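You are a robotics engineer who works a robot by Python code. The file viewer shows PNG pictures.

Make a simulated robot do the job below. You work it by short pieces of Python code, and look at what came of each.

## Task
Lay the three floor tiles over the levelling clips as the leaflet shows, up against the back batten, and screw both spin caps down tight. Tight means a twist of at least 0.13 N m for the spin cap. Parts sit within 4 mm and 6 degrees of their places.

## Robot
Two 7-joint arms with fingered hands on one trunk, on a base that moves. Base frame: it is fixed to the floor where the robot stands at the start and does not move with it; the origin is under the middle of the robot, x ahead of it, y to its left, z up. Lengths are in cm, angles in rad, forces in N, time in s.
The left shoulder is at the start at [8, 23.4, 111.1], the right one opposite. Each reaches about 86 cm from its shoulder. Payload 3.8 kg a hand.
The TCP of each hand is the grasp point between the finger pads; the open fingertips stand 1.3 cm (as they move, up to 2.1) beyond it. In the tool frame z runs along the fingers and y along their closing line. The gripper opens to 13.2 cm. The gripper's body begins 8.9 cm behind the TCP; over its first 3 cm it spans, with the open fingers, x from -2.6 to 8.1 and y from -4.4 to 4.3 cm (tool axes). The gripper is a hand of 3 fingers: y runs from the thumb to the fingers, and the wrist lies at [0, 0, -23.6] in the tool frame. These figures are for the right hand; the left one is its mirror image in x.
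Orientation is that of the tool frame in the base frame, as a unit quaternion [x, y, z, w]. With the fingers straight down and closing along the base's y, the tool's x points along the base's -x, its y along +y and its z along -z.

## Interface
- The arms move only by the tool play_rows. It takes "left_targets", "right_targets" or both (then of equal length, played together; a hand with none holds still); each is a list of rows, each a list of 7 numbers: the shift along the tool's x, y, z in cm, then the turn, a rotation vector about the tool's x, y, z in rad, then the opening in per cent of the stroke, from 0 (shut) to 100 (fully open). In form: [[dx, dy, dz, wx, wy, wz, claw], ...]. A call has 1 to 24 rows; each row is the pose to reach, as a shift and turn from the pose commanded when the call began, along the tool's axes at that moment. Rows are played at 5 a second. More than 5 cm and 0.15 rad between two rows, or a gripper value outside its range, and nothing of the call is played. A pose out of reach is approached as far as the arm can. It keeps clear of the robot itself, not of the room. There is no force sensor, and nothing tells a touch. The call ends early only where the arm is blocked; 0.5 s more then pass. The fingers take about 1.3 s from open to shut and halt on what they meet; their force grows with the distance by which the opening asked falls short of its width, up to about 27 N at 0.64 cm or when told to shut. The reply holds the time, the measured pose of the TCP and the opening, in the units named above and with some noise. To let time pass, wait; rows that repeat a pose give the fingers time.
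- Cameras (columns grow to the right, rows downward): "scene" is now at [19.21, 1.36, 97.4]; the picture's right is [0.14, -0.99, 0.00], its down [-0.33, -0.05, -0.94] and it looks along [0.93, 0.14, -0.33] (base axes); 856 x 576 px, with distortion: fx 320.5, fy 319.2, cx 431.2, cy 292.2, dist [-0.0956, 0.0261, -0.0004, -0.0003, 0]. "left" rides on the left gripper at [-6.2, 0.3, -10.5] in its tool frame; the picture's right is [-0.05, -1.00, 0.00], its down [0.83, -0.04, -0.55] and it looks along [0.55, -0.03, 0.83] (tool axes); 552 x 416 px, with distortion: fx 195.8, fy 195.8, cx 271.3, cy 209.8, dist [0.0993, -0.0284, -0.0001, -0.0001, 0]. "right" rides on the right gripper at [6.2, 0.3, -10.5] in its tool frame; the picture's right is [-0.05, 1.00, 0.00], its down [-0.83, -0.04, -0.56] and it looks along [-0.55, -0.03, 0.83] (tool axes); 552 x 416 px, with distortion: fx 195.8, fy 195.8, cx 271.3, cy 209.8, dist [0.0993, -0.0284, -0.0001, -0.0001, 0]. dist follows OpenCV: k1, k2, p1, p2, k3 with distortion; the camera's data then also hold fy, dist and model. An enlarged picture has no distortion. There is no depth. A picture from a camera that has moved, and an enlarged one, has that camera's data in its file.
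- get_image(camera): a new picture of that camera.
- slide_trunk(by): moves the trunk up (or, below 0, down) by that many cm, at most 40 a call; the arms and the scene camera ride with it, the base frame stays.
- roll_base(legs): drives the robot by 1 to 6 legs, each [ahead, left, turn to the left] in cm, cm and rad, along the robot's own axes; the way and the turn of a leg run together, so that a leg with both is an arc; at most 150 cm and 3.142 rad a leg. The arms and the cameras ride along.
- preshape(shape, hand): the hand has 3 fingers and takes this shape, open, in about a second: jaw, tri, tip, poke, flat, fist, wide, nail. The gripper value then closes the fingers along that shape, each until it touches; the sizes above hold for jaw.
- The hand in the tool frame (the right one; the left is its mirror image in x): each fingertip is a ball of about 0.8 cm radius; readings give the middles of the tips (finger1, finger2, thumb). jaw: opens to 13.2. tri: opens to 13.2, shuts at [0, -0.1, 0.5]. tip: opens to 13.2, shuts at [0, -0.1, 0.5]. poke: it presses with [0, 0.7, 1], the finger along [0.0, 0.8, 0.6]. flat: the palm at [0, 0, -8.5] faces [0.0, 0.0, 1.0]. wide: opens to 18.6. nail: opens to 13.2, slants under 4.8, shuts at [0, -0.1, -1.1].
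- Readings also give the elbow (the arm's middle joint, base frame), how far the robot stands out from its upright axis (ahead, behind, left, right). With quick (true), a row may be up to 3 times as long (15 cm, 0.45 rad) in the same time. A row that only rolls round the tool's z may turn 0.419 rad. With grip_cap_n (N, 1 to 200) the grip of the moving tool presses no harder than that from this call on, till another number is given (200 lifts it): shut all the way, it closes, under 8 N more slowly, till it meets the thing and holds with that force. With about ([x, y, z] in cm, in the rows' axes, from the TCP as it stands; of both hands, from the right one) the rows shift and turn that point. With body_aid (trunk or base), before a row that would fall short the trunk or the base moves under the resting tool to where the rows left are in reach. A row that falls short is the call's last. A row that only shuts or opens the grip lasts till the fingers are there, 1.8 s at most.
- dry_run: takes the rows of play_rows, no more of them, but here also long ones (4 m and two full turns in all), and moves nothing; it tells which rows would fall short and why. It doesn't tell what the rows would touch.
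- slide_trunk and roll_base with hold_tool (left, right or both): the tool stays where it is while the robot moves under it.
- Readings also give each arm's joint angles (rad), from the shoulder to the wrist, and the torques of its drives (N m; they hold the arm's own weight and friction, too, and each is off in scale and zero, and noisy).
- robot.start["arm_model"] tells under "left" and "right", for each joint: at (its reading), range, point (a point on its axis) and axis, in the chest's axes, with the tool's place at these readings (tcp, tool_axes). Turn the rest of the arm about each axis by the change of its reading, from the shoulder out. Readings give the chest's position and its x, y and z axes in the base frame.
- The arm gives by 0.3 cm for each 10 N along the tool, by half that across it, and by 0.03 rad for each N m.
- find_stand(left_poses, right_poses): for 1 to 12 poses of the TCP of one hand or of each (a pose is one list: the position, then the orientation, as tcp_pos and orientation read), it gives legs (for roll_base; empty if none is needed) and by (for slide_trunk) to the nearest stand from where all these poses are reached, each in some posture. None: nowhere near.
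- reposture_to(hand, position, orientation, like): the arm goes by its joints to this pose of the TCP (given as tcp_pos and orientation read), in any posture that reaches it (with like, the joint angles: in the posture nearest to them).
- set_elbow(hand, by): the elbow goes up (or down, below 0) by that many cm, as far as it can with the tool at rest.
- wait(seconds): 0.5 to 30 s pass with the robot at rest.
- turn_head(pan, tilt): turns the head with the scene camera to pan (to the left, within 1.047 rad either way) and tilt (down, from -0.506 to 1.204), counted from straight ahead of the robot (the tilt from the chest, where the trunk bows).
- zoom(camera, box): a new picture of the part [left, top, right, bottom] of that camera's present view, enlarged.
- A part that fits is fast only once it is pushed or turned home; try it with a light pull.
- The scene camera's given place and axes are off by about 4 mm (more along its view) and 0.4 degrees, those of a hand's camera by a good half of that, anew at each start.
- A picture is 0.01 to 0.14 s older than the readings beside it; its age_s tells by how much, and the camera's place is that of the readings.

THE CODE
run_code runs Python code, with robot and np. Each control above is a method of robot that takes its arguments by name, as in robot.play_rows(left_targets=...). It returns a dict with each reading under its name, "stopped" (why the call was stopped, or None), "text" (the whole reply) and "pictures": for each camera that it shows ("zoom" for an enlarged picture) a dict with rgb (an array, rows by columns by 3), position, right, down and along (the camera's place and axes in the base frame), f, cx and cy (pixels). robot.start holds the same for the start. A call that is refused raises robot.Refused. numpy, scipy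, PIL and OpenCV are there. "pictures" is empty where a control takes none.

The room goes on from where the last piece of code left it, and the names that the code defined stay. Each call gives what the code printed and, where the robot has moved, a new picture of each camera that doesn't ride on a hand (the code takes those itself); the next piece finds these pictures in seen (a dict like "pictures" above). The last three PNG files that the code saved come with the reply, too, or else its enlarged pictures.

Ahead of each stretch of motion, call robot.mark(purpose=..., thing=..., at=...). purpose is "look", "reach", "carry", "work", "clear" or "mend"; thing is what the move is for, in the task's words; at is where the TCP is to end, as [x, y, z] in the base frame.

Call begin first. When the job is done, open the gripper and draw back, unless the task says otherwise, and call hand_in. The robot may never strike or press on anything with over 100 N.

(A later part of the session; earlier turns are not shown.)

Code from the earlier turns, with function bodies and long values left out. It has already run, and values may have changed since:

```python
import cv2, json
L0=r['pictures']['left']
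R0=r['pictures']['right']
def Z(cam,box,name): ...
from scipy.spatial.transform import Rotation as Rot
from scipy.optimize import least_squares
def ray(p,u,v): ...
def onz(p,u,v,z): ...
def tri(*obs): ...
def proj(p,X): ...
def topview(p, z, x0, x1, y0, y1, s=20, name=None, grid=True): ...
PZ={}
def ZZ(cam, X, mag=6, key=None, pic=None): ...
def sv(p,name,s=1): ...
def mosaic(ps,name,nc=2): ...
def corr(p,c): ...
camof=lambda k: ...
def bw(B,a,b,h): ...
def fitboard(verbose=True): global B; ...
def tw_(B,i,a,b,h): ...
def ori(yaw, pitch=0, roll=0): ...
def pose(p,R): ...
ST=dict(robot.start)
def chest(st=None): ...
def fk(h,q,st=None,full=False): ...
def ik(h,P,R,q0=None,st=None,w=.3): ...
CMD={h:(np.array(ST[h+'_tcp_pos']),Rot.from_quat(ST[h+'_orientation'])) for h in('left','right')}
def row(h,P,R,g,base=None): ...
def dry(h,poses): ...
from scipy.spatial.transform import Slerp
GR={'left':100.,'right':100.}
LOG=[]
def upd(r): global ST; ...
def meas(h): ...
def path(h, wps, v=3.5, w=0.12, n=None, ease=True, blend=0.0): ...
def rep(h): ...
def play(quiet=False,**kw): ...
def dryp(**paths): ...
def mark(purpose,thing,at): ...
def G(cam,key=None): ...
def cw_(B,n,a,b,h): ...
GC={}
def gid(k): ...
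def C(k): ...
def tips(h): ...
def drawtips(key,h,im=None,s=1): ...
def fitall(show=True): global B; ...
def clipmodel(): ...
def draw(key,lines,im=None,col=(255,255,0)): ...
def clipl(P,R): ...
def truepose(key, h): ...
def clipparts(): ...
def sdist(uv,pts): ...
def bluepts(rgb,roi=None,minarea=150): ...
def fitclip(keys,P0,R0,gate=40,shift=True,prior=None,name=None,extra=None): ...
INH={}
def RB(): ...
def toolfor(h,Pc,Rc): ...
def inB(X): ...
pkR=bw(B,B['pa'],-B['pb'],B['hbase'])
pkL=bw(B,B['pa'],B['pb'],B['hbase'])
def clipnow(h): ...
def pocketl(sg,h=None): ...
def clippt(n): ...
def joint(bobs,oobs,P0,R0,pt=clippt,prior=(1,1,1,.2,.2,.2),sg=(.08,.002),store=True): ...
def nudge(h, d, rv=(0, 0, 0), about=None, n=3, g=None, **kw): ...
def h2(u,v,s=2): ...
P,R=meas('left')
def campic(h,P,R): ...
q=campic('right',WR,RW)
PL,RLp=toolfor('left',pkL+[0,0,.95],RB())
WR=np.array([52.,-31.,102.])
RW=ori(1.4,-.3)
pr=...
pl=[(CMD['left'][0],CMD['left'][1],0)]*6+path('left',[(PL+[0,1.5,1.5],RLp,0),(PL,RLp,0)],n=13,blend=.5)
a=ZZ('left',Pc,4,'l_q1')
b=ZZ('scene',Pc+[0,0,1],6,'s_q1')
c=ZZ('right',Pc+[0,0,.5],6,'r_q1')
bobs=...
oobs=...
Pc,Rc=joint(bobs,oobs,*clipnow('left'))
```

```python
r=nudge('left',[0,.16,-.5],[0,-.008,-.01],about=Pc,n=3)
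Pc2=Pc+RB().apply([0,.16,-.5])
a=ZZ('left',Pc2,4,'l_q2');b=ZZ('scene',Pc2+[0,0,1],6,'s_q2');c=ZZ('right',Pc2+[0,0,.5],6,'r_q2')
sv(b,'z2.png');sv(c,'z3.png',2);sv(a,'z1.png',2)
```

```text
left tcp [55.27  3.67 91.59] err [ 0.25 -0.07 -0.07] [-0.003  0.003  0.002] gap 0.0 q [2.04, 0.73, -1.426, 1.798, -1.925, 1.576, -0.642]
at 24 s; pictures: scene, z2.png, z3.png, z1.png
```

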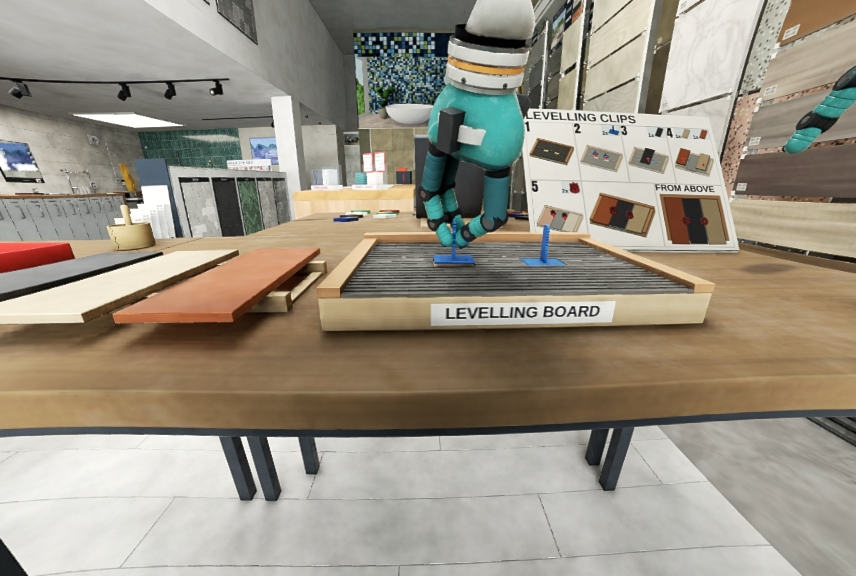

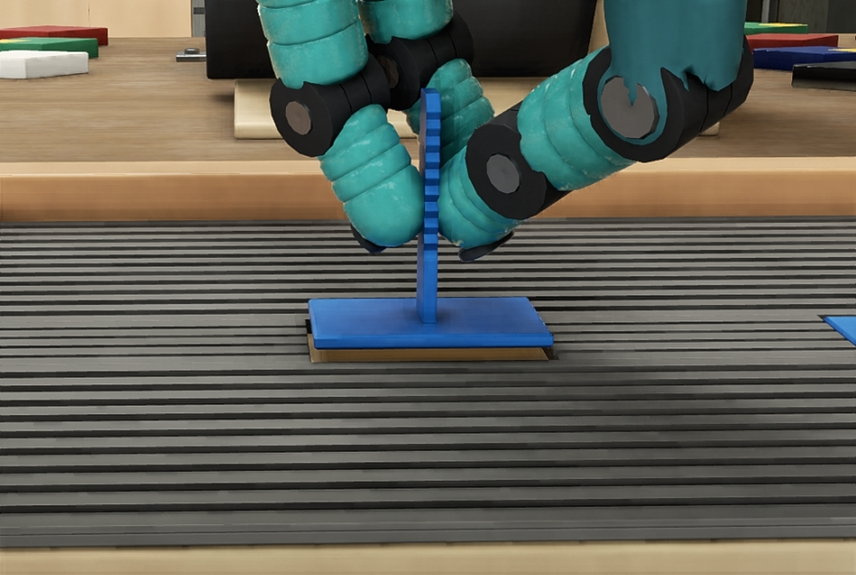

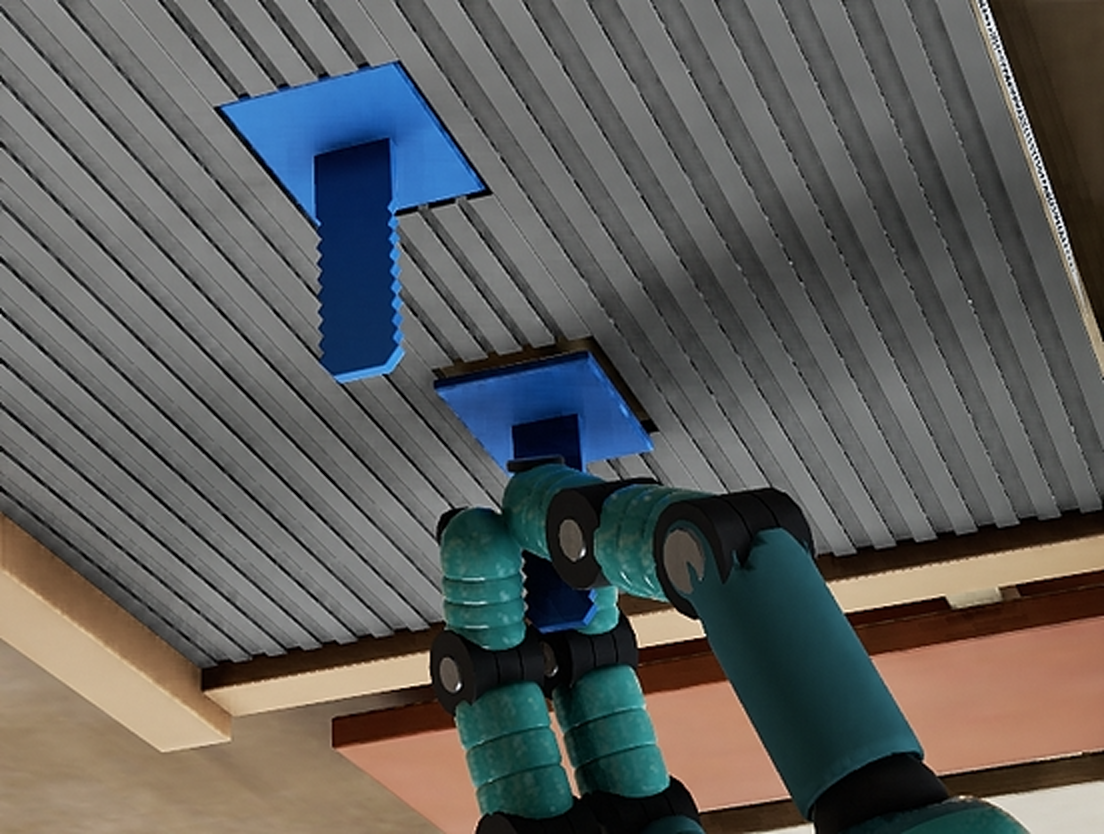

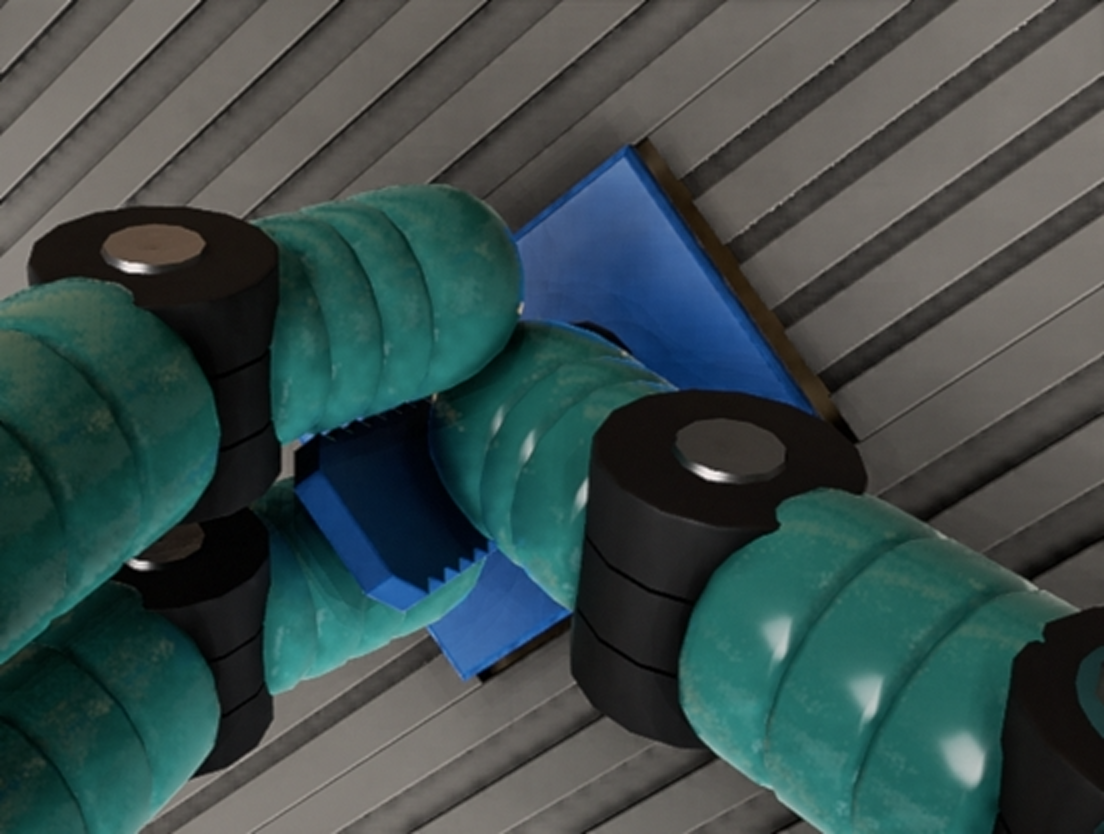

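```python
bobs=[('s_q2','PLbl',305,320),('s_q2','PLfr',558,360),('s_q2','PLfl',310,362),('s_q2','PRbl',820,315)]+[('r_q2',f,*h2(u,v)) for f,u,v in[('PLbr',433,369),('PLfr',590,336),('PLfl',658,432),('PRbr',214,107),('PRfr',399,59),('PRfl',493,194),('BLs',201,690),('BLb',162,752)]]+[('l_q2','PLbr',*h2(645,137)),('l_q2','PLfr',*h2(859,442)),('l_q2','PLfl',*h2(483,683))]
oobs=[('s_q2','BLt',308,299),('s_q2','BRt',526,296),('s_q2','FRt',553,334),('s_q2','FRb',553,346),('s_q2','FLb',315,348),('s_q2','top',431,88)]+[('r_q2',f,*h2(u,v)) for f,u,v in[('BRb',435,381),('FRb',586,350),('FLt',654,449),('BRt',435,392)]]+[('l_q2','BRt',*h2(628,146)),('l_q2','FLt',*h2(464,680))]
Pc,Rc=joint(bobs,oobs,Pc2,RB())
e=np.array([B['pa'],B['pb']+.015,3.03])-inB(Pc);print(e)
if np.abs(e[:2]).max()<.12:
    P,R=CMD['left'];d=RB().apply([e[0],e[1],0])
    r=play(left=[(P+d+[0,0,e[2]*z],R,0) for z in(.1,.4,.72,1)])
    b=ZZ('scene',Pc2+[0,0,1],6,'s_q3');c=ZZ('right',Pc2+[0,0,.5],6,'r_q3')
    sv(b,'z2.png');sv(c,'z3.png',1.5)
```

```text
[(('s_q2', 'PRbl'), [-2.7, 0.1]), (('s_q2', 'BRt'), [2.1, 0.6])]
in board [10.563  5.173  3.556] [-0.001  0.001  0.001] sd [0.018 0.014 0.015 0.004 0.007 0.005] gc [-0.001, 0.072, 0.062, -0.001, 0.0, -0.0, 0.038, -0.033, -0.032, -0.001, 0.001, -0.001, 0.008, 0.0, 0.038, -0.0, -0.001, 0.0]
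[-6.90168481e-02  2.91743461e-04 -5.25921862e-01]
left tcp [55.03  3.63 91.06] err [ 0.08 -0.1  -0.07] [-0.003  0.003  0.002] gap 0.0 q [2.033, 0.728, -1.431, 1.803, -1.936, 1.573, -0.634]
at 25 s; pictures: scene, z2.png, z3.png
```

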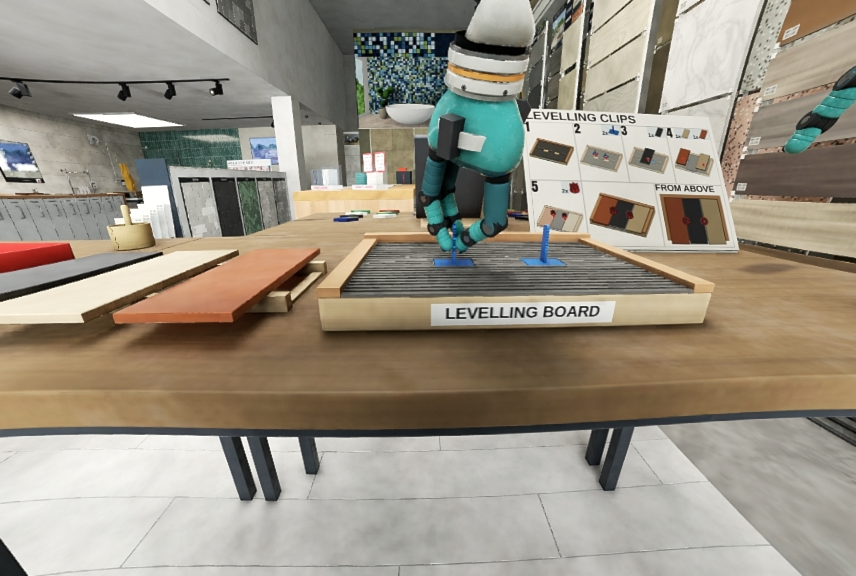

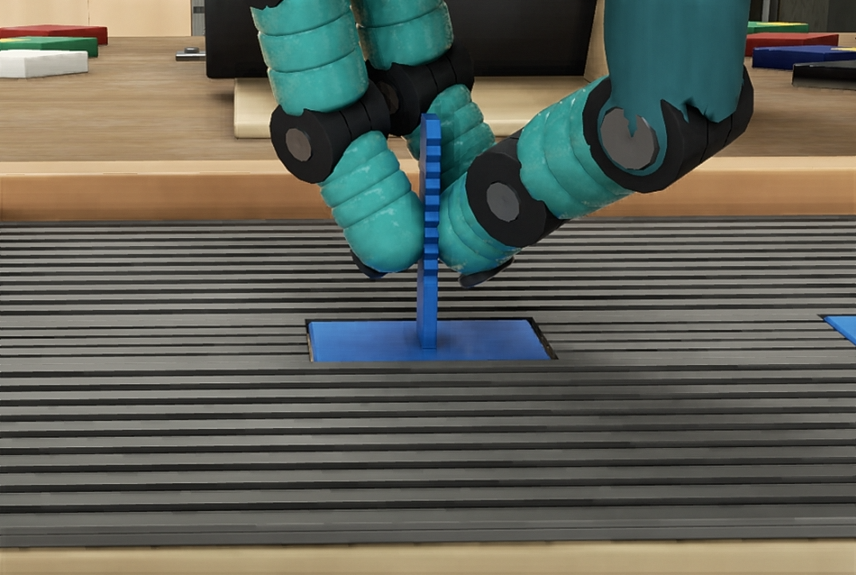

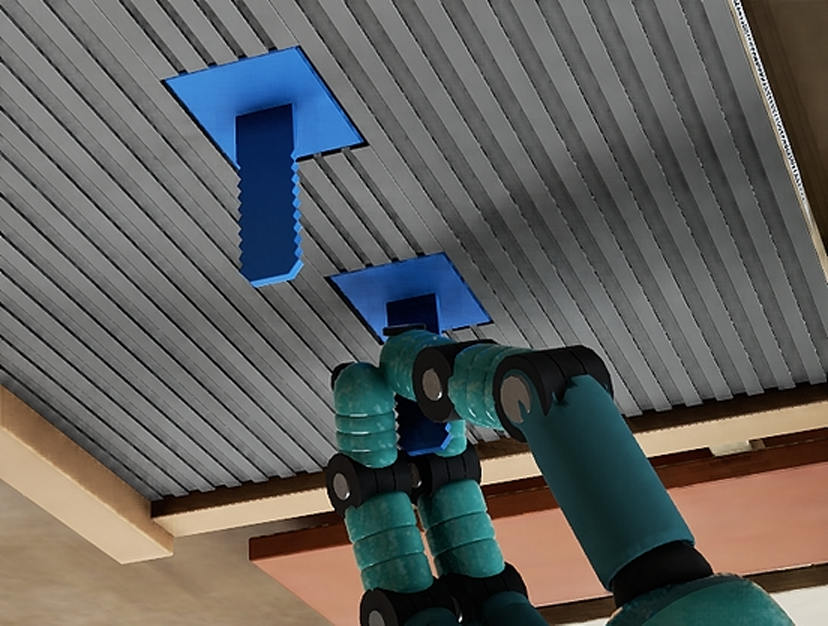

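```python
P,R=CMD['left']
mark('clear','left levelling clip',P+[0,0,4.5])
r=play(left=[(P,R,5),(P,R,12),(P,R,20),(P+[0,0,.6],R,24),(P+[0,0,2.2],R,28),(P+[0,0,4.5],R,34)],quiet=True)
def tileP(i,a,b,h): return tw_(B,i,a,b,h)
H3=tileP(3,-2.9,0,7.5);R3=ori(B['a3'])
pl=path('left',[(CMD['left'][0]+[-1.5,8,3],Slerp([0,1],Rot.concatenate([CMD['left'][1],R3]))(.2),60),(H3+[1,-7,3],R3,90),(H3,R3,90)],v=4,blend=1.2)
print(len(pl),dryp(left=pl)[:50])
mark('reach','black floor tile',H3)
r=play(left=pl)
r=upd(robot.preshape(shape='jaw',hand='left'));GR['left']=100.
print(ST['left_fingertips'],ST['left_finger_gap'])
a=G('left','l_t3');sv(a,'z1.png',2)
b=ZZ('scene',(pkL+pkR)/2+[0,0,1.5],3.5,'s_cl');sv(b,'z2.png')
```

```text
16 every row is in reach
left fingertips at the last 
left tcp [43.56 52.14 94.21] err [-0.04 -0.06 -0.06] [-0.002 -0.    -0.004] gap 11.97 q [1.635, 1.902, -1.265, 1.658, -1.29, 1.494, -1.26]
[[-1.17, 7.44, 0.53], [1.18, 7.32, 0.67], [0.03, -7.39, 0.43]] 13.22
at 32 s; pictures: scene, z1.png, z2.png
```

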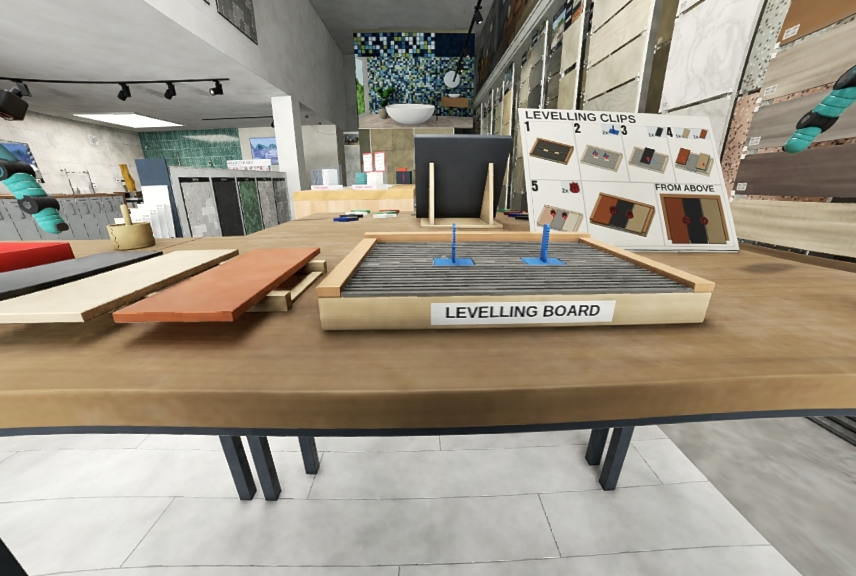

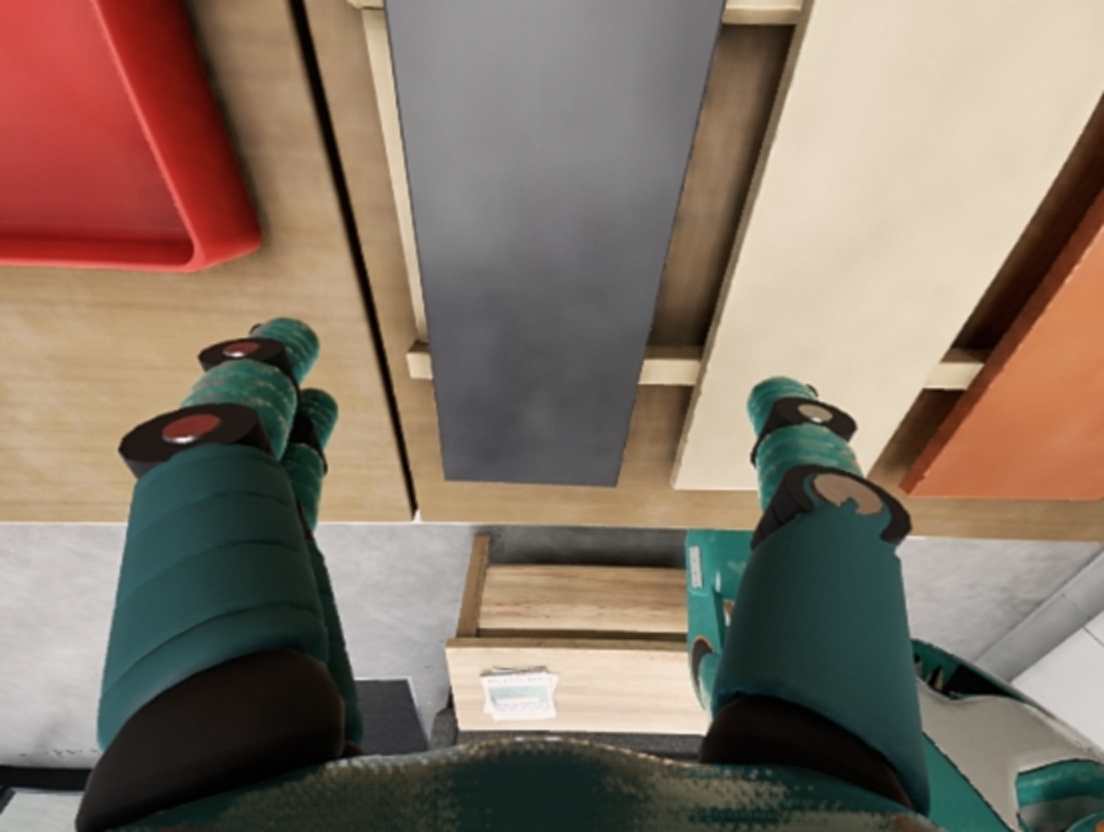

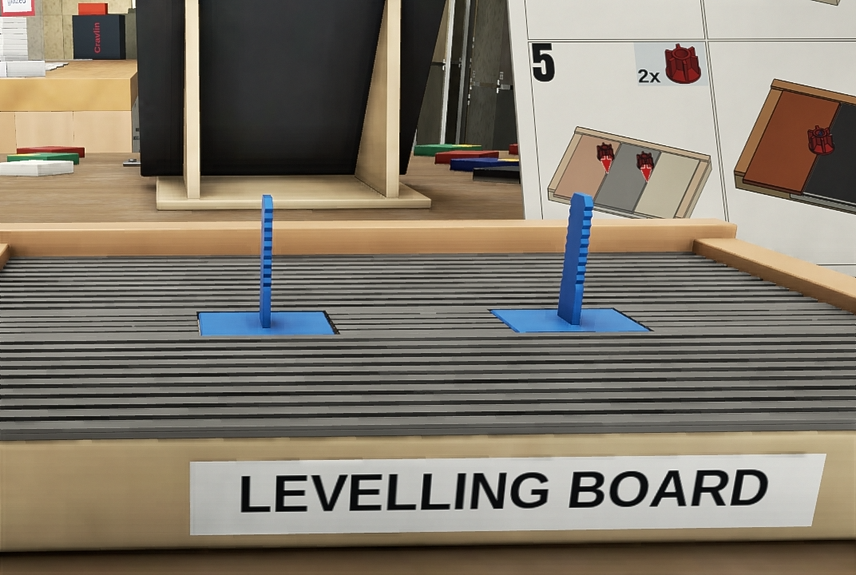

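```python
def fview(p,O,R,h,a0,a1,b0,b1,s=40,marks=True):
    # plan view of plane z=h in frame (O,R); up=+a, left=+b
    H=int((a1-a0)*s);W=int((b1-b0)*s)
    A,Bb=np.meshgrid(a1-(np.arange(H)+.5)/s,b1-(np.arange(W)+.5)/s,indexing='ij')
    P=np.array(O)+R.apply(np.stack([A.ravel(),Bb.ravel(),np.full(A.size,h)],1))
    uv=proj(p,P).astype(np.float32);Q=P-p['position'];zz=Q@p['along']
    uv[(zz<=0)|(np.linalg.norm(Q,axis=1)/np.maximum(zz,1e-6)>2.3)]=-10
    im=cv2.remap(p['rgb'],uv[:,0].reshape(H,W),uv[:,1].reshape(H,W),cv2.INTER_CUBIC)
    if marks:
        for a in range(int(np.ceil(a0)),int(a1)+1):
            r=int((a1-a)*s);cv2.line(im,(0,r),(10,r),(255,255,0),1);cv2.putText(im,str(a),(12,r+4),0,.4,(255,255,0),1)
        for b in range(int(np.ceil(b0)),int(b1)+1):
            c=int((b1-b)*s);cv2.line(im,(c,0),(c,10),(255,255,0),1);cv2.putText(im,str(b),(c-6,22),0,.4,(255,255,0),1)
    return im
def edgeoff(p,X0,X1,nd,rng=.5,n=25,pol=0):
    # offsets (cm along nd) of the strongest edge near the 3D segment
    X0,X1,nd=map(np.array,(X0,X1,nd));t=np.linspace(0,1,n);o=np.arange(-rng,rng+1e-6,.01)
    P=(X0[None,None]+t[:,None,None]*(X1-X0)+o[None,:,None]*nd).reshape(-1,3)
    uv=proj(p,P).astype(np.float32)
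    im=cv2.remap(cv2.GaussianBlur(p['rgb'],(0,0),.7).astype(np.float32),uv[:,0].reshape(n,-1),uv[:,1].reshape(n,-1),cv2.INTER_CUBIC)
    from scipy.ndimage import gaussian_filter1d as gf
    g=gf(im,2,axis=1,order=1);m=np.linalg.norm(g,axis=2) if pol==0 else pol*g.sum(2)
    m[:,:3]=0;m[:,-3:]=0
    e=o[m.argmax(1)];s=least_squares(lambda x:x[0]*(1-t)+x[1]*t-e,[np.median(e)]*2,loss='cauchy',f_scale=.02)
    return s.x.round(3),round(float(np.median(np.abs(s.fun))),3)
p=robot.zoom(camera='left',box=[130,0,470,256])['pictures']['zoom'];PZ['l_t3z']=p
O3=tileP(3,0,0,0);RT=Rot.from_euler('z',B['a3'])
mosaic([fview(C('l_t3z'),O3,RT,.8,-14,8,-9,8,35),fview(C('l_t3z'),O3,RT,0,-14,8,-9,8,35)],'z1.png')
def tileedges(key,O,R,a0=-11.5,a1=5,h=.78,rng=.4):
    p=C(key);W=lambda a,b:O+R.apply([a,b,h])
    print('left',edgeoff(p,W(a0,5),W(a1,5),R.apply([0,1,0]),rng),'right',edgeoff(p,W(a0,-5),W(a1,-5),R.apply([0,1,0]),rng),'front',edgeoff(p,W(-12.5,4),W(-12.5,-4),R.apply([1,0,0]),.8))
tileedges('l_t3z',O3,RT)
```

```text
z1.png cell 595 770
left (array([ 0.008, -0.049]), 0.005) right (array([-0.053, -0.079]), 0.029) front (array([0.121, 0.126]), 0.016)
at 32 s; pictures: z1.png
```

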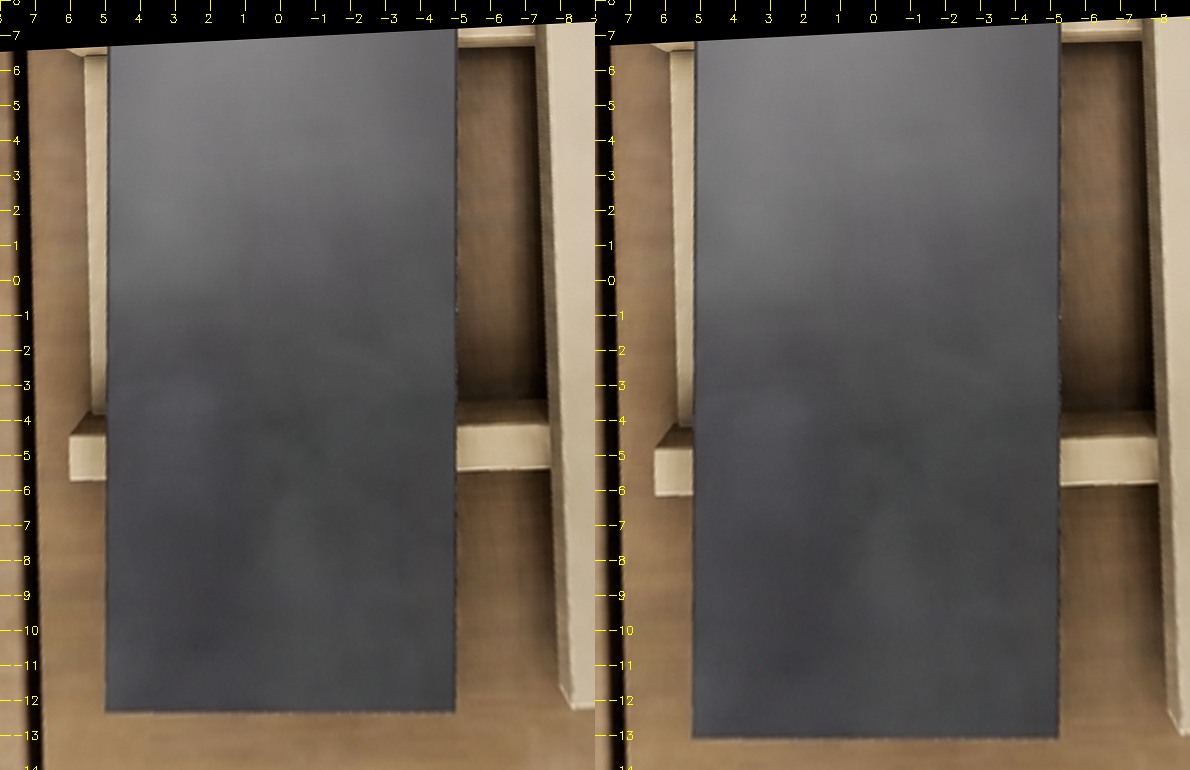

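```python
print([ (l['left_finger_gap'],l['left_fingertips']) for l in LOG[-3:]])
O3=O3+RT.apply([.12,-.04,0]);RT=Rot.from_euler('z',B['a3']-.002)
R3=ori(B['a3']-.002)
g3=O3+RT.apply([-2.7,0,.5+.5])
print(g3)
mark('reach','black floor tile',g3)
r=play(left=path('left',[(g3+[0,0,3],R3,85),(g3+[0,0,1.0],R3,85)],n=6))
print(ST['left_fingertips'])
def rel(O,R,X): return R.inv().apply(np.array(X)-O)
print(rel(O3,RT,tips('left')).round(2))
a=G('left','l_t3b');b=ZZ('scene',tips('left')[2],6,'s_t3b');c=ZZ('right',g3,6,'r_t3b')
def boxl(O,R,a=12.5,b=5,h=.8):
    L=[[(-a,-b,z),(a,-b,z),(a,b,z),(-a,b,z),(-a,-b,z)] for z in(0,h)]
    return [O+R.apply(x) for x in L]
sv(draw('l_t3b',boxl(O3,RT)[1:],drawtips('l_t3b','left')),'z1.png',2);sv(draw('s_t3b',boxl(O3,RT),drawtips('s_t3b','left')),'z2.png');sv(draw('r_t3b',boxl(O3,RT),drawtips('r_t3b','left')),'z3.png',1.5)
```

```text
[(4.45, [[-1.24, 3.07, 0.52], [1.15, 2.99, 0.56], [0.08, -3.17, 0.41]]), (11.97, [[-1.24, 6.81, 0.44], [1.25, 6.74, 0.59], [0.04, -6.96, 0.39]]), (13.22, [[-1.17, 7.44, 0.53], [1.18, 7.32, 0.67], [0.03, -7.39, 0.43]])]
[43.91693085 52.20902487 87.7749207 ]
left tcp [43.8  52.14 88.73] err [-0.12 -0.07 -0.04] [-0.002 -0.    -0.   ] gap 11.35 q [1.541, 1.866, -1.314, 1.672, -1.314, 1.346, -1.251]
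[[-1.27, 6.17, 0.58], [1.25, 6.43, 0.53], [-0.05, -6.25, 0.52]]
[[-1.55  6.12  1.36]
 [-4.07  6.38  1.41]
 [-2.78 -6.3   1.45]]
at 34 s; pictures: scene, z1.png, z2.png, z3.png
```

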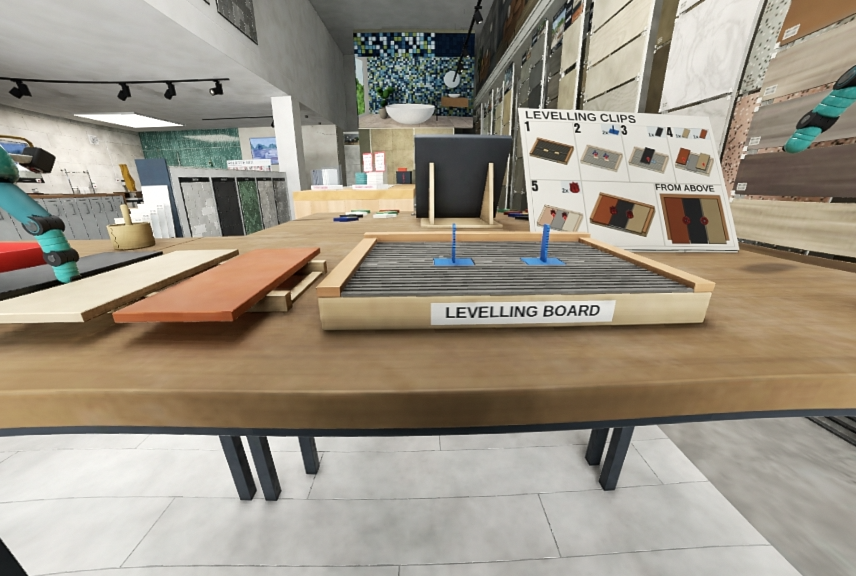

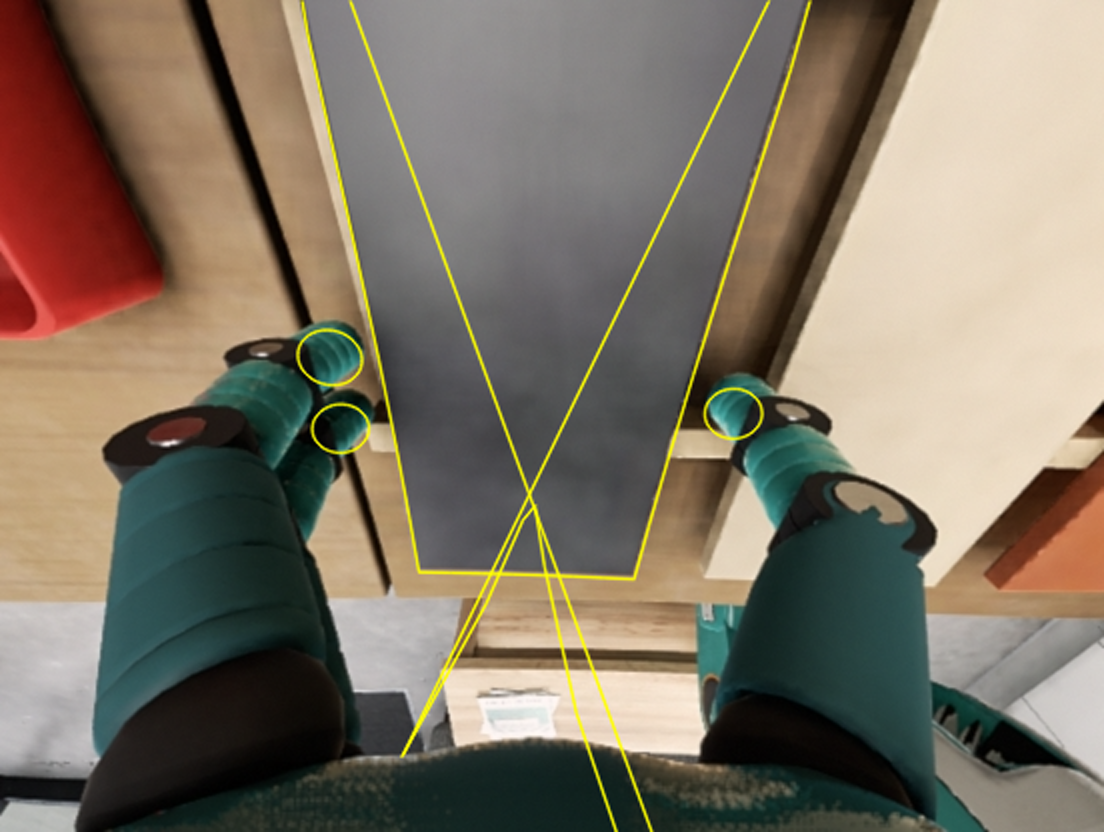

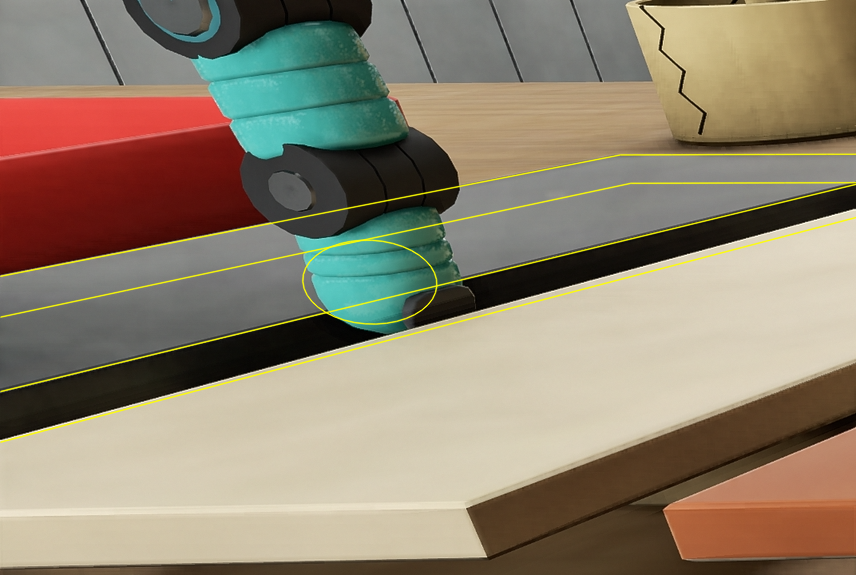

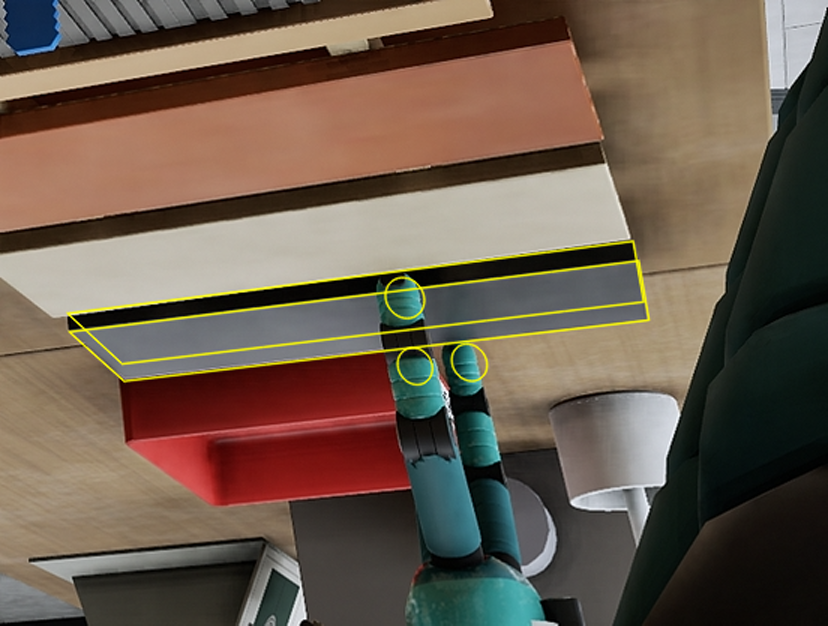

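```python
g3b=CMD['left'][0]+RT.apply([.05,.03,-.92])
r=play(left=[(g3b+[0,0,.5],R3,84),(g3b+[0,0,.1],R3,83),(g3b,R3,82),(g3b,R3,82),(g3b,R3,60)],grip_cap_n=200)
print(ST['left_fingertips'],rel(O3,RT,tips('left')).round(2).tolist(),ST['left_joint torques'])
Pg,Rg=meas('left');INH['left']=(Rg.inv().apply(O3-Pg),Rg.inv()*RT)
tq0=np.array(ST['left_joint torques'])
mark('carry','black floor tile',bw(B,7.6,0,4.5))
r=play(left=[(g3b+[0,0,z],R3,60) for z in(.2,.6,1.1,1.5)])
print(ST['left_fingertips'],ST['left_joint torques'])
Pt,Rt=clipnow('left')
a=G('left','l_t3c');b=ZZ('scene',Pt+[0,-5,0],2.5,'s_t3c');c=ZZ('right',Pt,6,'r_t3c')
sv(a,'z1.png',1.5);sv(draw('s_t3c',boxl(Pt,Rt)),'z2.png');sv(draw('r_t3c',boxl(Pt,Rt)),'z3.png',2)
```

```text
left tcp [43.99 52.13 87.86] err [ 0.03 -0.12  0.01] [-0.004 -0.    -0.   ] gap 9.23 q [1.525, 1.861, -1.321, 1.67, -1.314, 1.319, -1.253]
[[-1.31, 5.45, 0.46], [1.22, 5.56, 0.42], [-0.08, -5.65, 0.47]] [[-1.33, 5.36, 0.6], [-3.86, 5.47, 0.64], [-2.56, -5.74, 0.64]] [7.65, 6.68, 6.67, -1.82, 0.39, -0.16, -0.07]
left tcp [43.86 52.11 89.31] err [-0.1  -0.14 -0.04] [-0.002  0.004  0.002] gap 9.13 q [1.541, 1.869, -1.299, 1.667, -1.309, 1.365, -1.255]
[[-1.31, 5.45, 0.46], [1.22, 5.56, 0.42], [-0.08, -5.65, 0.47]] [9.52, 9.03, 8.4, -2.98, -0.04, -0.15, -0.03]
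at 37 s; pictures: scene, z1.png, z2.png, z3.png
```

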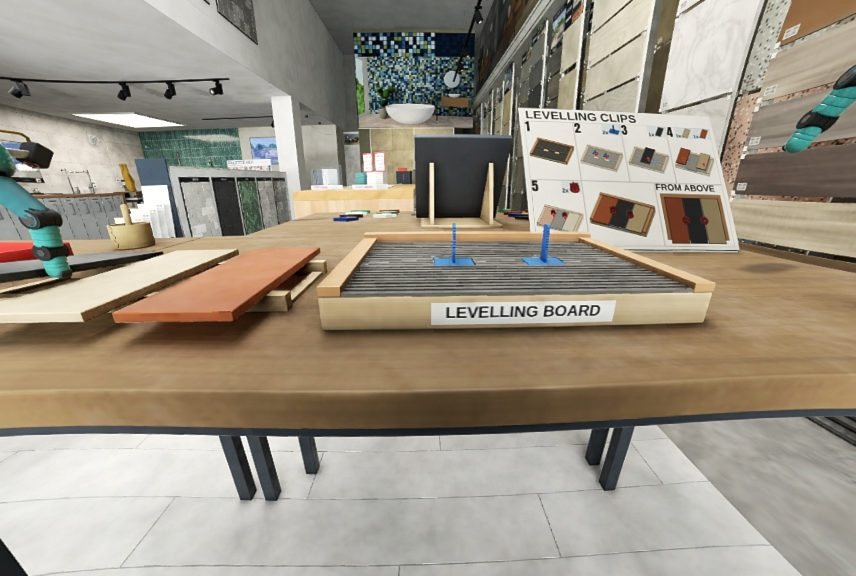

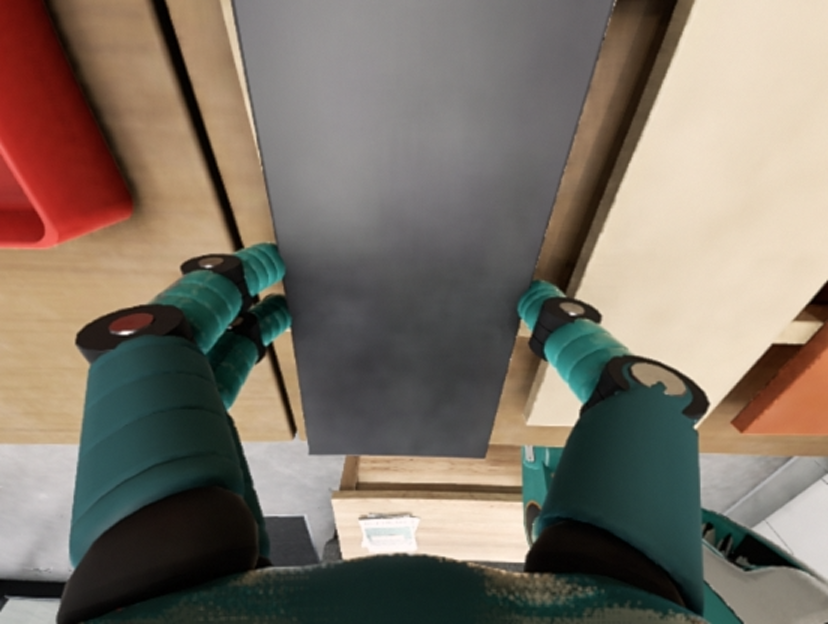

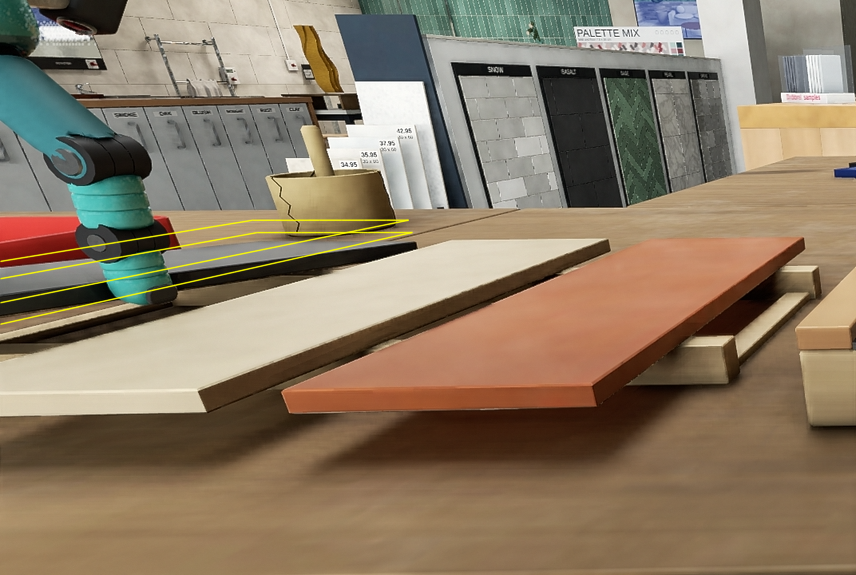

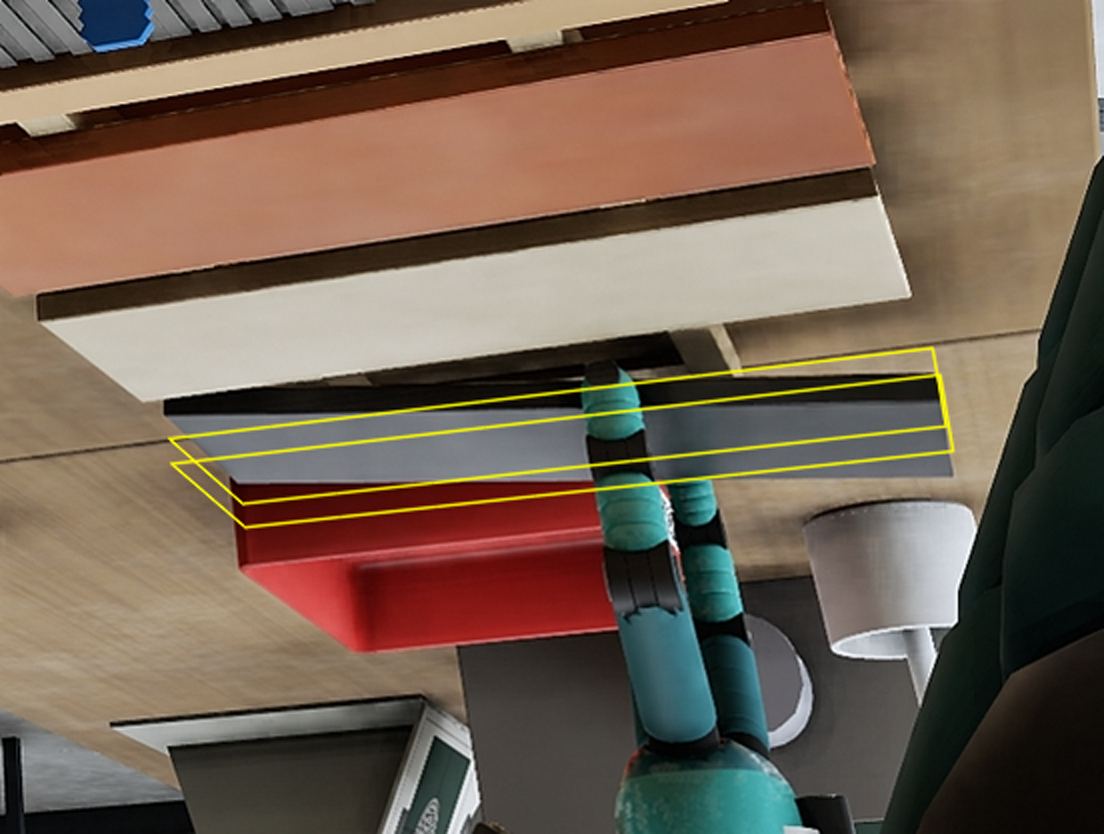

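```python
print(r['text'])
b=ZZ('scene',tips('left')[2]+[2,0,0],6,'s_t3d');sv(b,'z1.png')
def tilept(n): return np.array([12.5*(1 if n[0]=='B' else -1),5*(1 if n[1]=='L' else -1),.8*(n[2]=='t')])
oobs=[('r_t3c',f,*h2(u,v)) for f,u,v in[('BRb',163,398),('BRt',164,414),('BLt',231,481),('FRb',940,374),('FRt',944,402),('FLt',955,475)]]+[('s_t3c','BRt',415,241),('l_t3c','FLt',*h2(309,455,1.5)),('l_t3c','FRt',*h2(486,458,1.5))]
bobs=[('r_t3c',f,*h2(u,v)) for f,u,v in[('T2BRb',36,294),('T2BRt',38,320),('T2BLt',141,403),('T2FLt',912,296),('T2FRt',878,195)]]+[('s_t3c','T2BRt',608,239),('s_t3c','T1BRt',803,237),('s_t3c','T1FRt',592,386)]
Pt,Rt=joint(bobs,oobs,*clipnow('left'),pt=tilept)
print(rel(O3,RT,Pt).round(2),(RT.inv()*Rt).as_rotvec().round(3),rel(Pt,Rt,tips('left')).round(2).tolist())
print('rear rail point height',rel(O3,RT,Pt+Rt.apply([[8,5,0],[8,-5,0]])).round(2))
p=robot.zoom(camera='left',box=[130,120,420,338])['pictures']['zoom'];PZ['l_t3e']=p;sv(p,'z2.png',2)
```

```text
time: 37.3
left_tcp_pos: [43.86, 52.11, 89.31]
left_orientation: [-0.074, 0.997, -0.001, -0.002]
left_finger_gap: 9.13
left_shape: jaw
left_fingertips: [[-1.31, 5.45, 0.46], [1.22, 5.56, 0.42], [-0.08, -5.65, 0.47]]
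left_joint angles: [1.541, 1.869, -1.299, 1.667, -1.309, 1.365, -1.255]
left_joint torques: [9.52, 9.03, 8.4, -2.98, -0.04, -0.15, -0.03]
left_elbow: [14.37, 54.32, 118.12]
right_tcp_pos: [52.17, -30.77, 102.04]
right_orientation: [-0.636, 0.757, 0.096, 0.113]
right_finger_gap: 13.09
right_shape: tip
right_fingertips: [[1.19, 7.45, 0.58], [-1.25, 7.35, 0.54], [0.02, -7.52, 0.33]]
right_joint angles: [1.792, 1.525, -1.042, 1.611, 1.995, -1.595, -2.386]
right_joint torques: [9.68, 4.67, 6.19, -1.56, 0.39, 0.06, 0.1]
right_elbow: [24.56, -50.28, 117.25]
left joints allow a turn about the tool's z of: [1.745, -4.189]
trunk travel left (down, up): [-40.0, 8.2]
robot x, y, heading: [-0.02, 0.03, 0.0]
stands out: [60.7, 28.0, 60.9, 57.1]
chest position: [3.32, 0.03, 110.16]
chest axes: [[0.9147, -0.0001, -0.4042], [0.0, 1.0, -0.0003], [0.4042, 0.0002, 0.9147]]
head pan, tilt: [0.145, 0.339]
[(('r_t3c', 'BRb'), [0.4, -2.8]), (('r_t3c', 'BLt'), [2.8, 0.5]), (('l_t3c', 'FRt'), [-0.6, 2.0])]
in board [10.371 54.275  3.009] [-0.003  0.092 -0.026] sd [0.048 0.086 0.048 0.007 0.003 0.006] gc [-0.049, 0.092, -0.04, -0.001, -0.0, 0.0, 0.01, 0.024, -0.009, -0.001, 0.0, -0.002, -0.018, -0.027, 0.003, -0.0, 0.001, 0.001]
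[-0.21 -0.21  1.19] [-0.004  0.092 -0.001] [[-1.34, 5.57, 0.77], [-3.86, 5.67, 0.59], [-2.54, -5.53, 0.63]]
rear rail point height [[ 7.76  4.78  0.43]
 [ 7.75 -5.22  0.47]]
at 37 s; pictures: z1.png, z2.png
```

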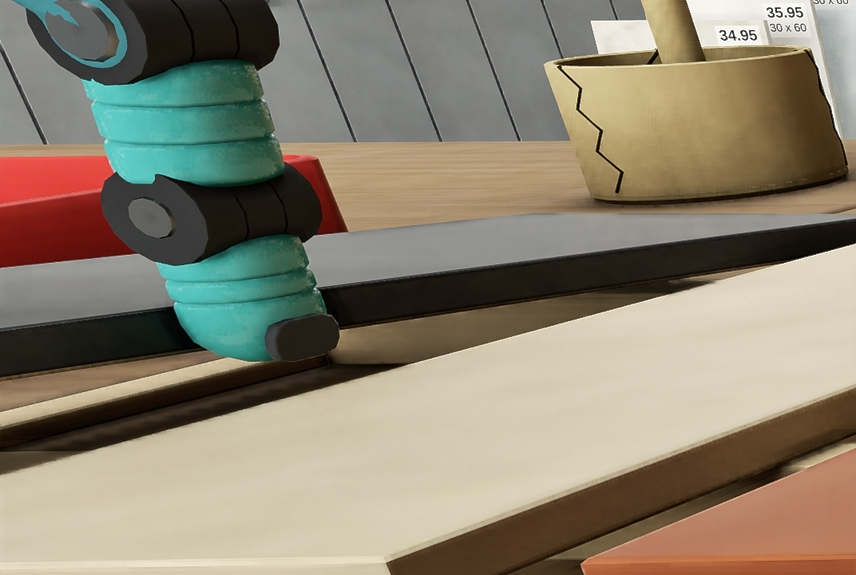

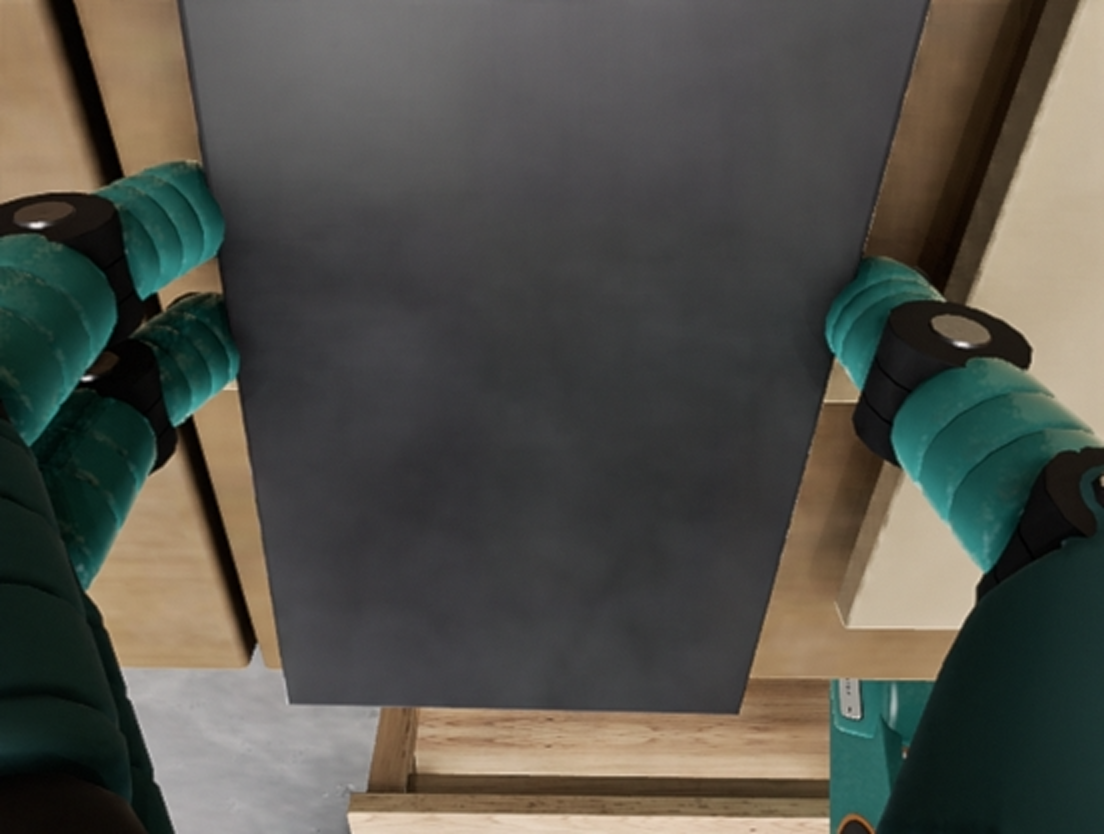

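```python
P,R=meas('left');INH['left']=(R.inv().apply(Pt-P),R.inv()*Rt)
Pfix=Pt.copy()
r=upd(robot.wait(seconds=1.5));print(ST['left_finger_gap'],ST['left_fingertips'])
old=PZ['r_t3c']
H_,W_=old['rgb'].shape[:2]
c=ZZ('right',clipnow('left')[0],6,'r_t3f')
p=robot.zoom(camera='left',box=[130,120,420,338])['pictures']['zoom'];PZ['l_t3f']=p
GC[gid('r_t3f')]=GC[gid('r_t3c')]
sv(draw('r_t3f',boxl(Pfix,Rt)),'z1.png',2)
d=np.stack([PZ['l_t3e']['rgb'].mean(2),p['rgb'].mean(2),p['rgb'].mean(2)],2).astype(np.uint8);sv(d,'z2.png',2)
```

```text
9.08 [[-1.31, 5.45, 0.46], [1.22, 5.56, 0.42], [-0.08, -5.65, 0.47]]
at 39 s; pictures: scene, z1.png, z2.png
```

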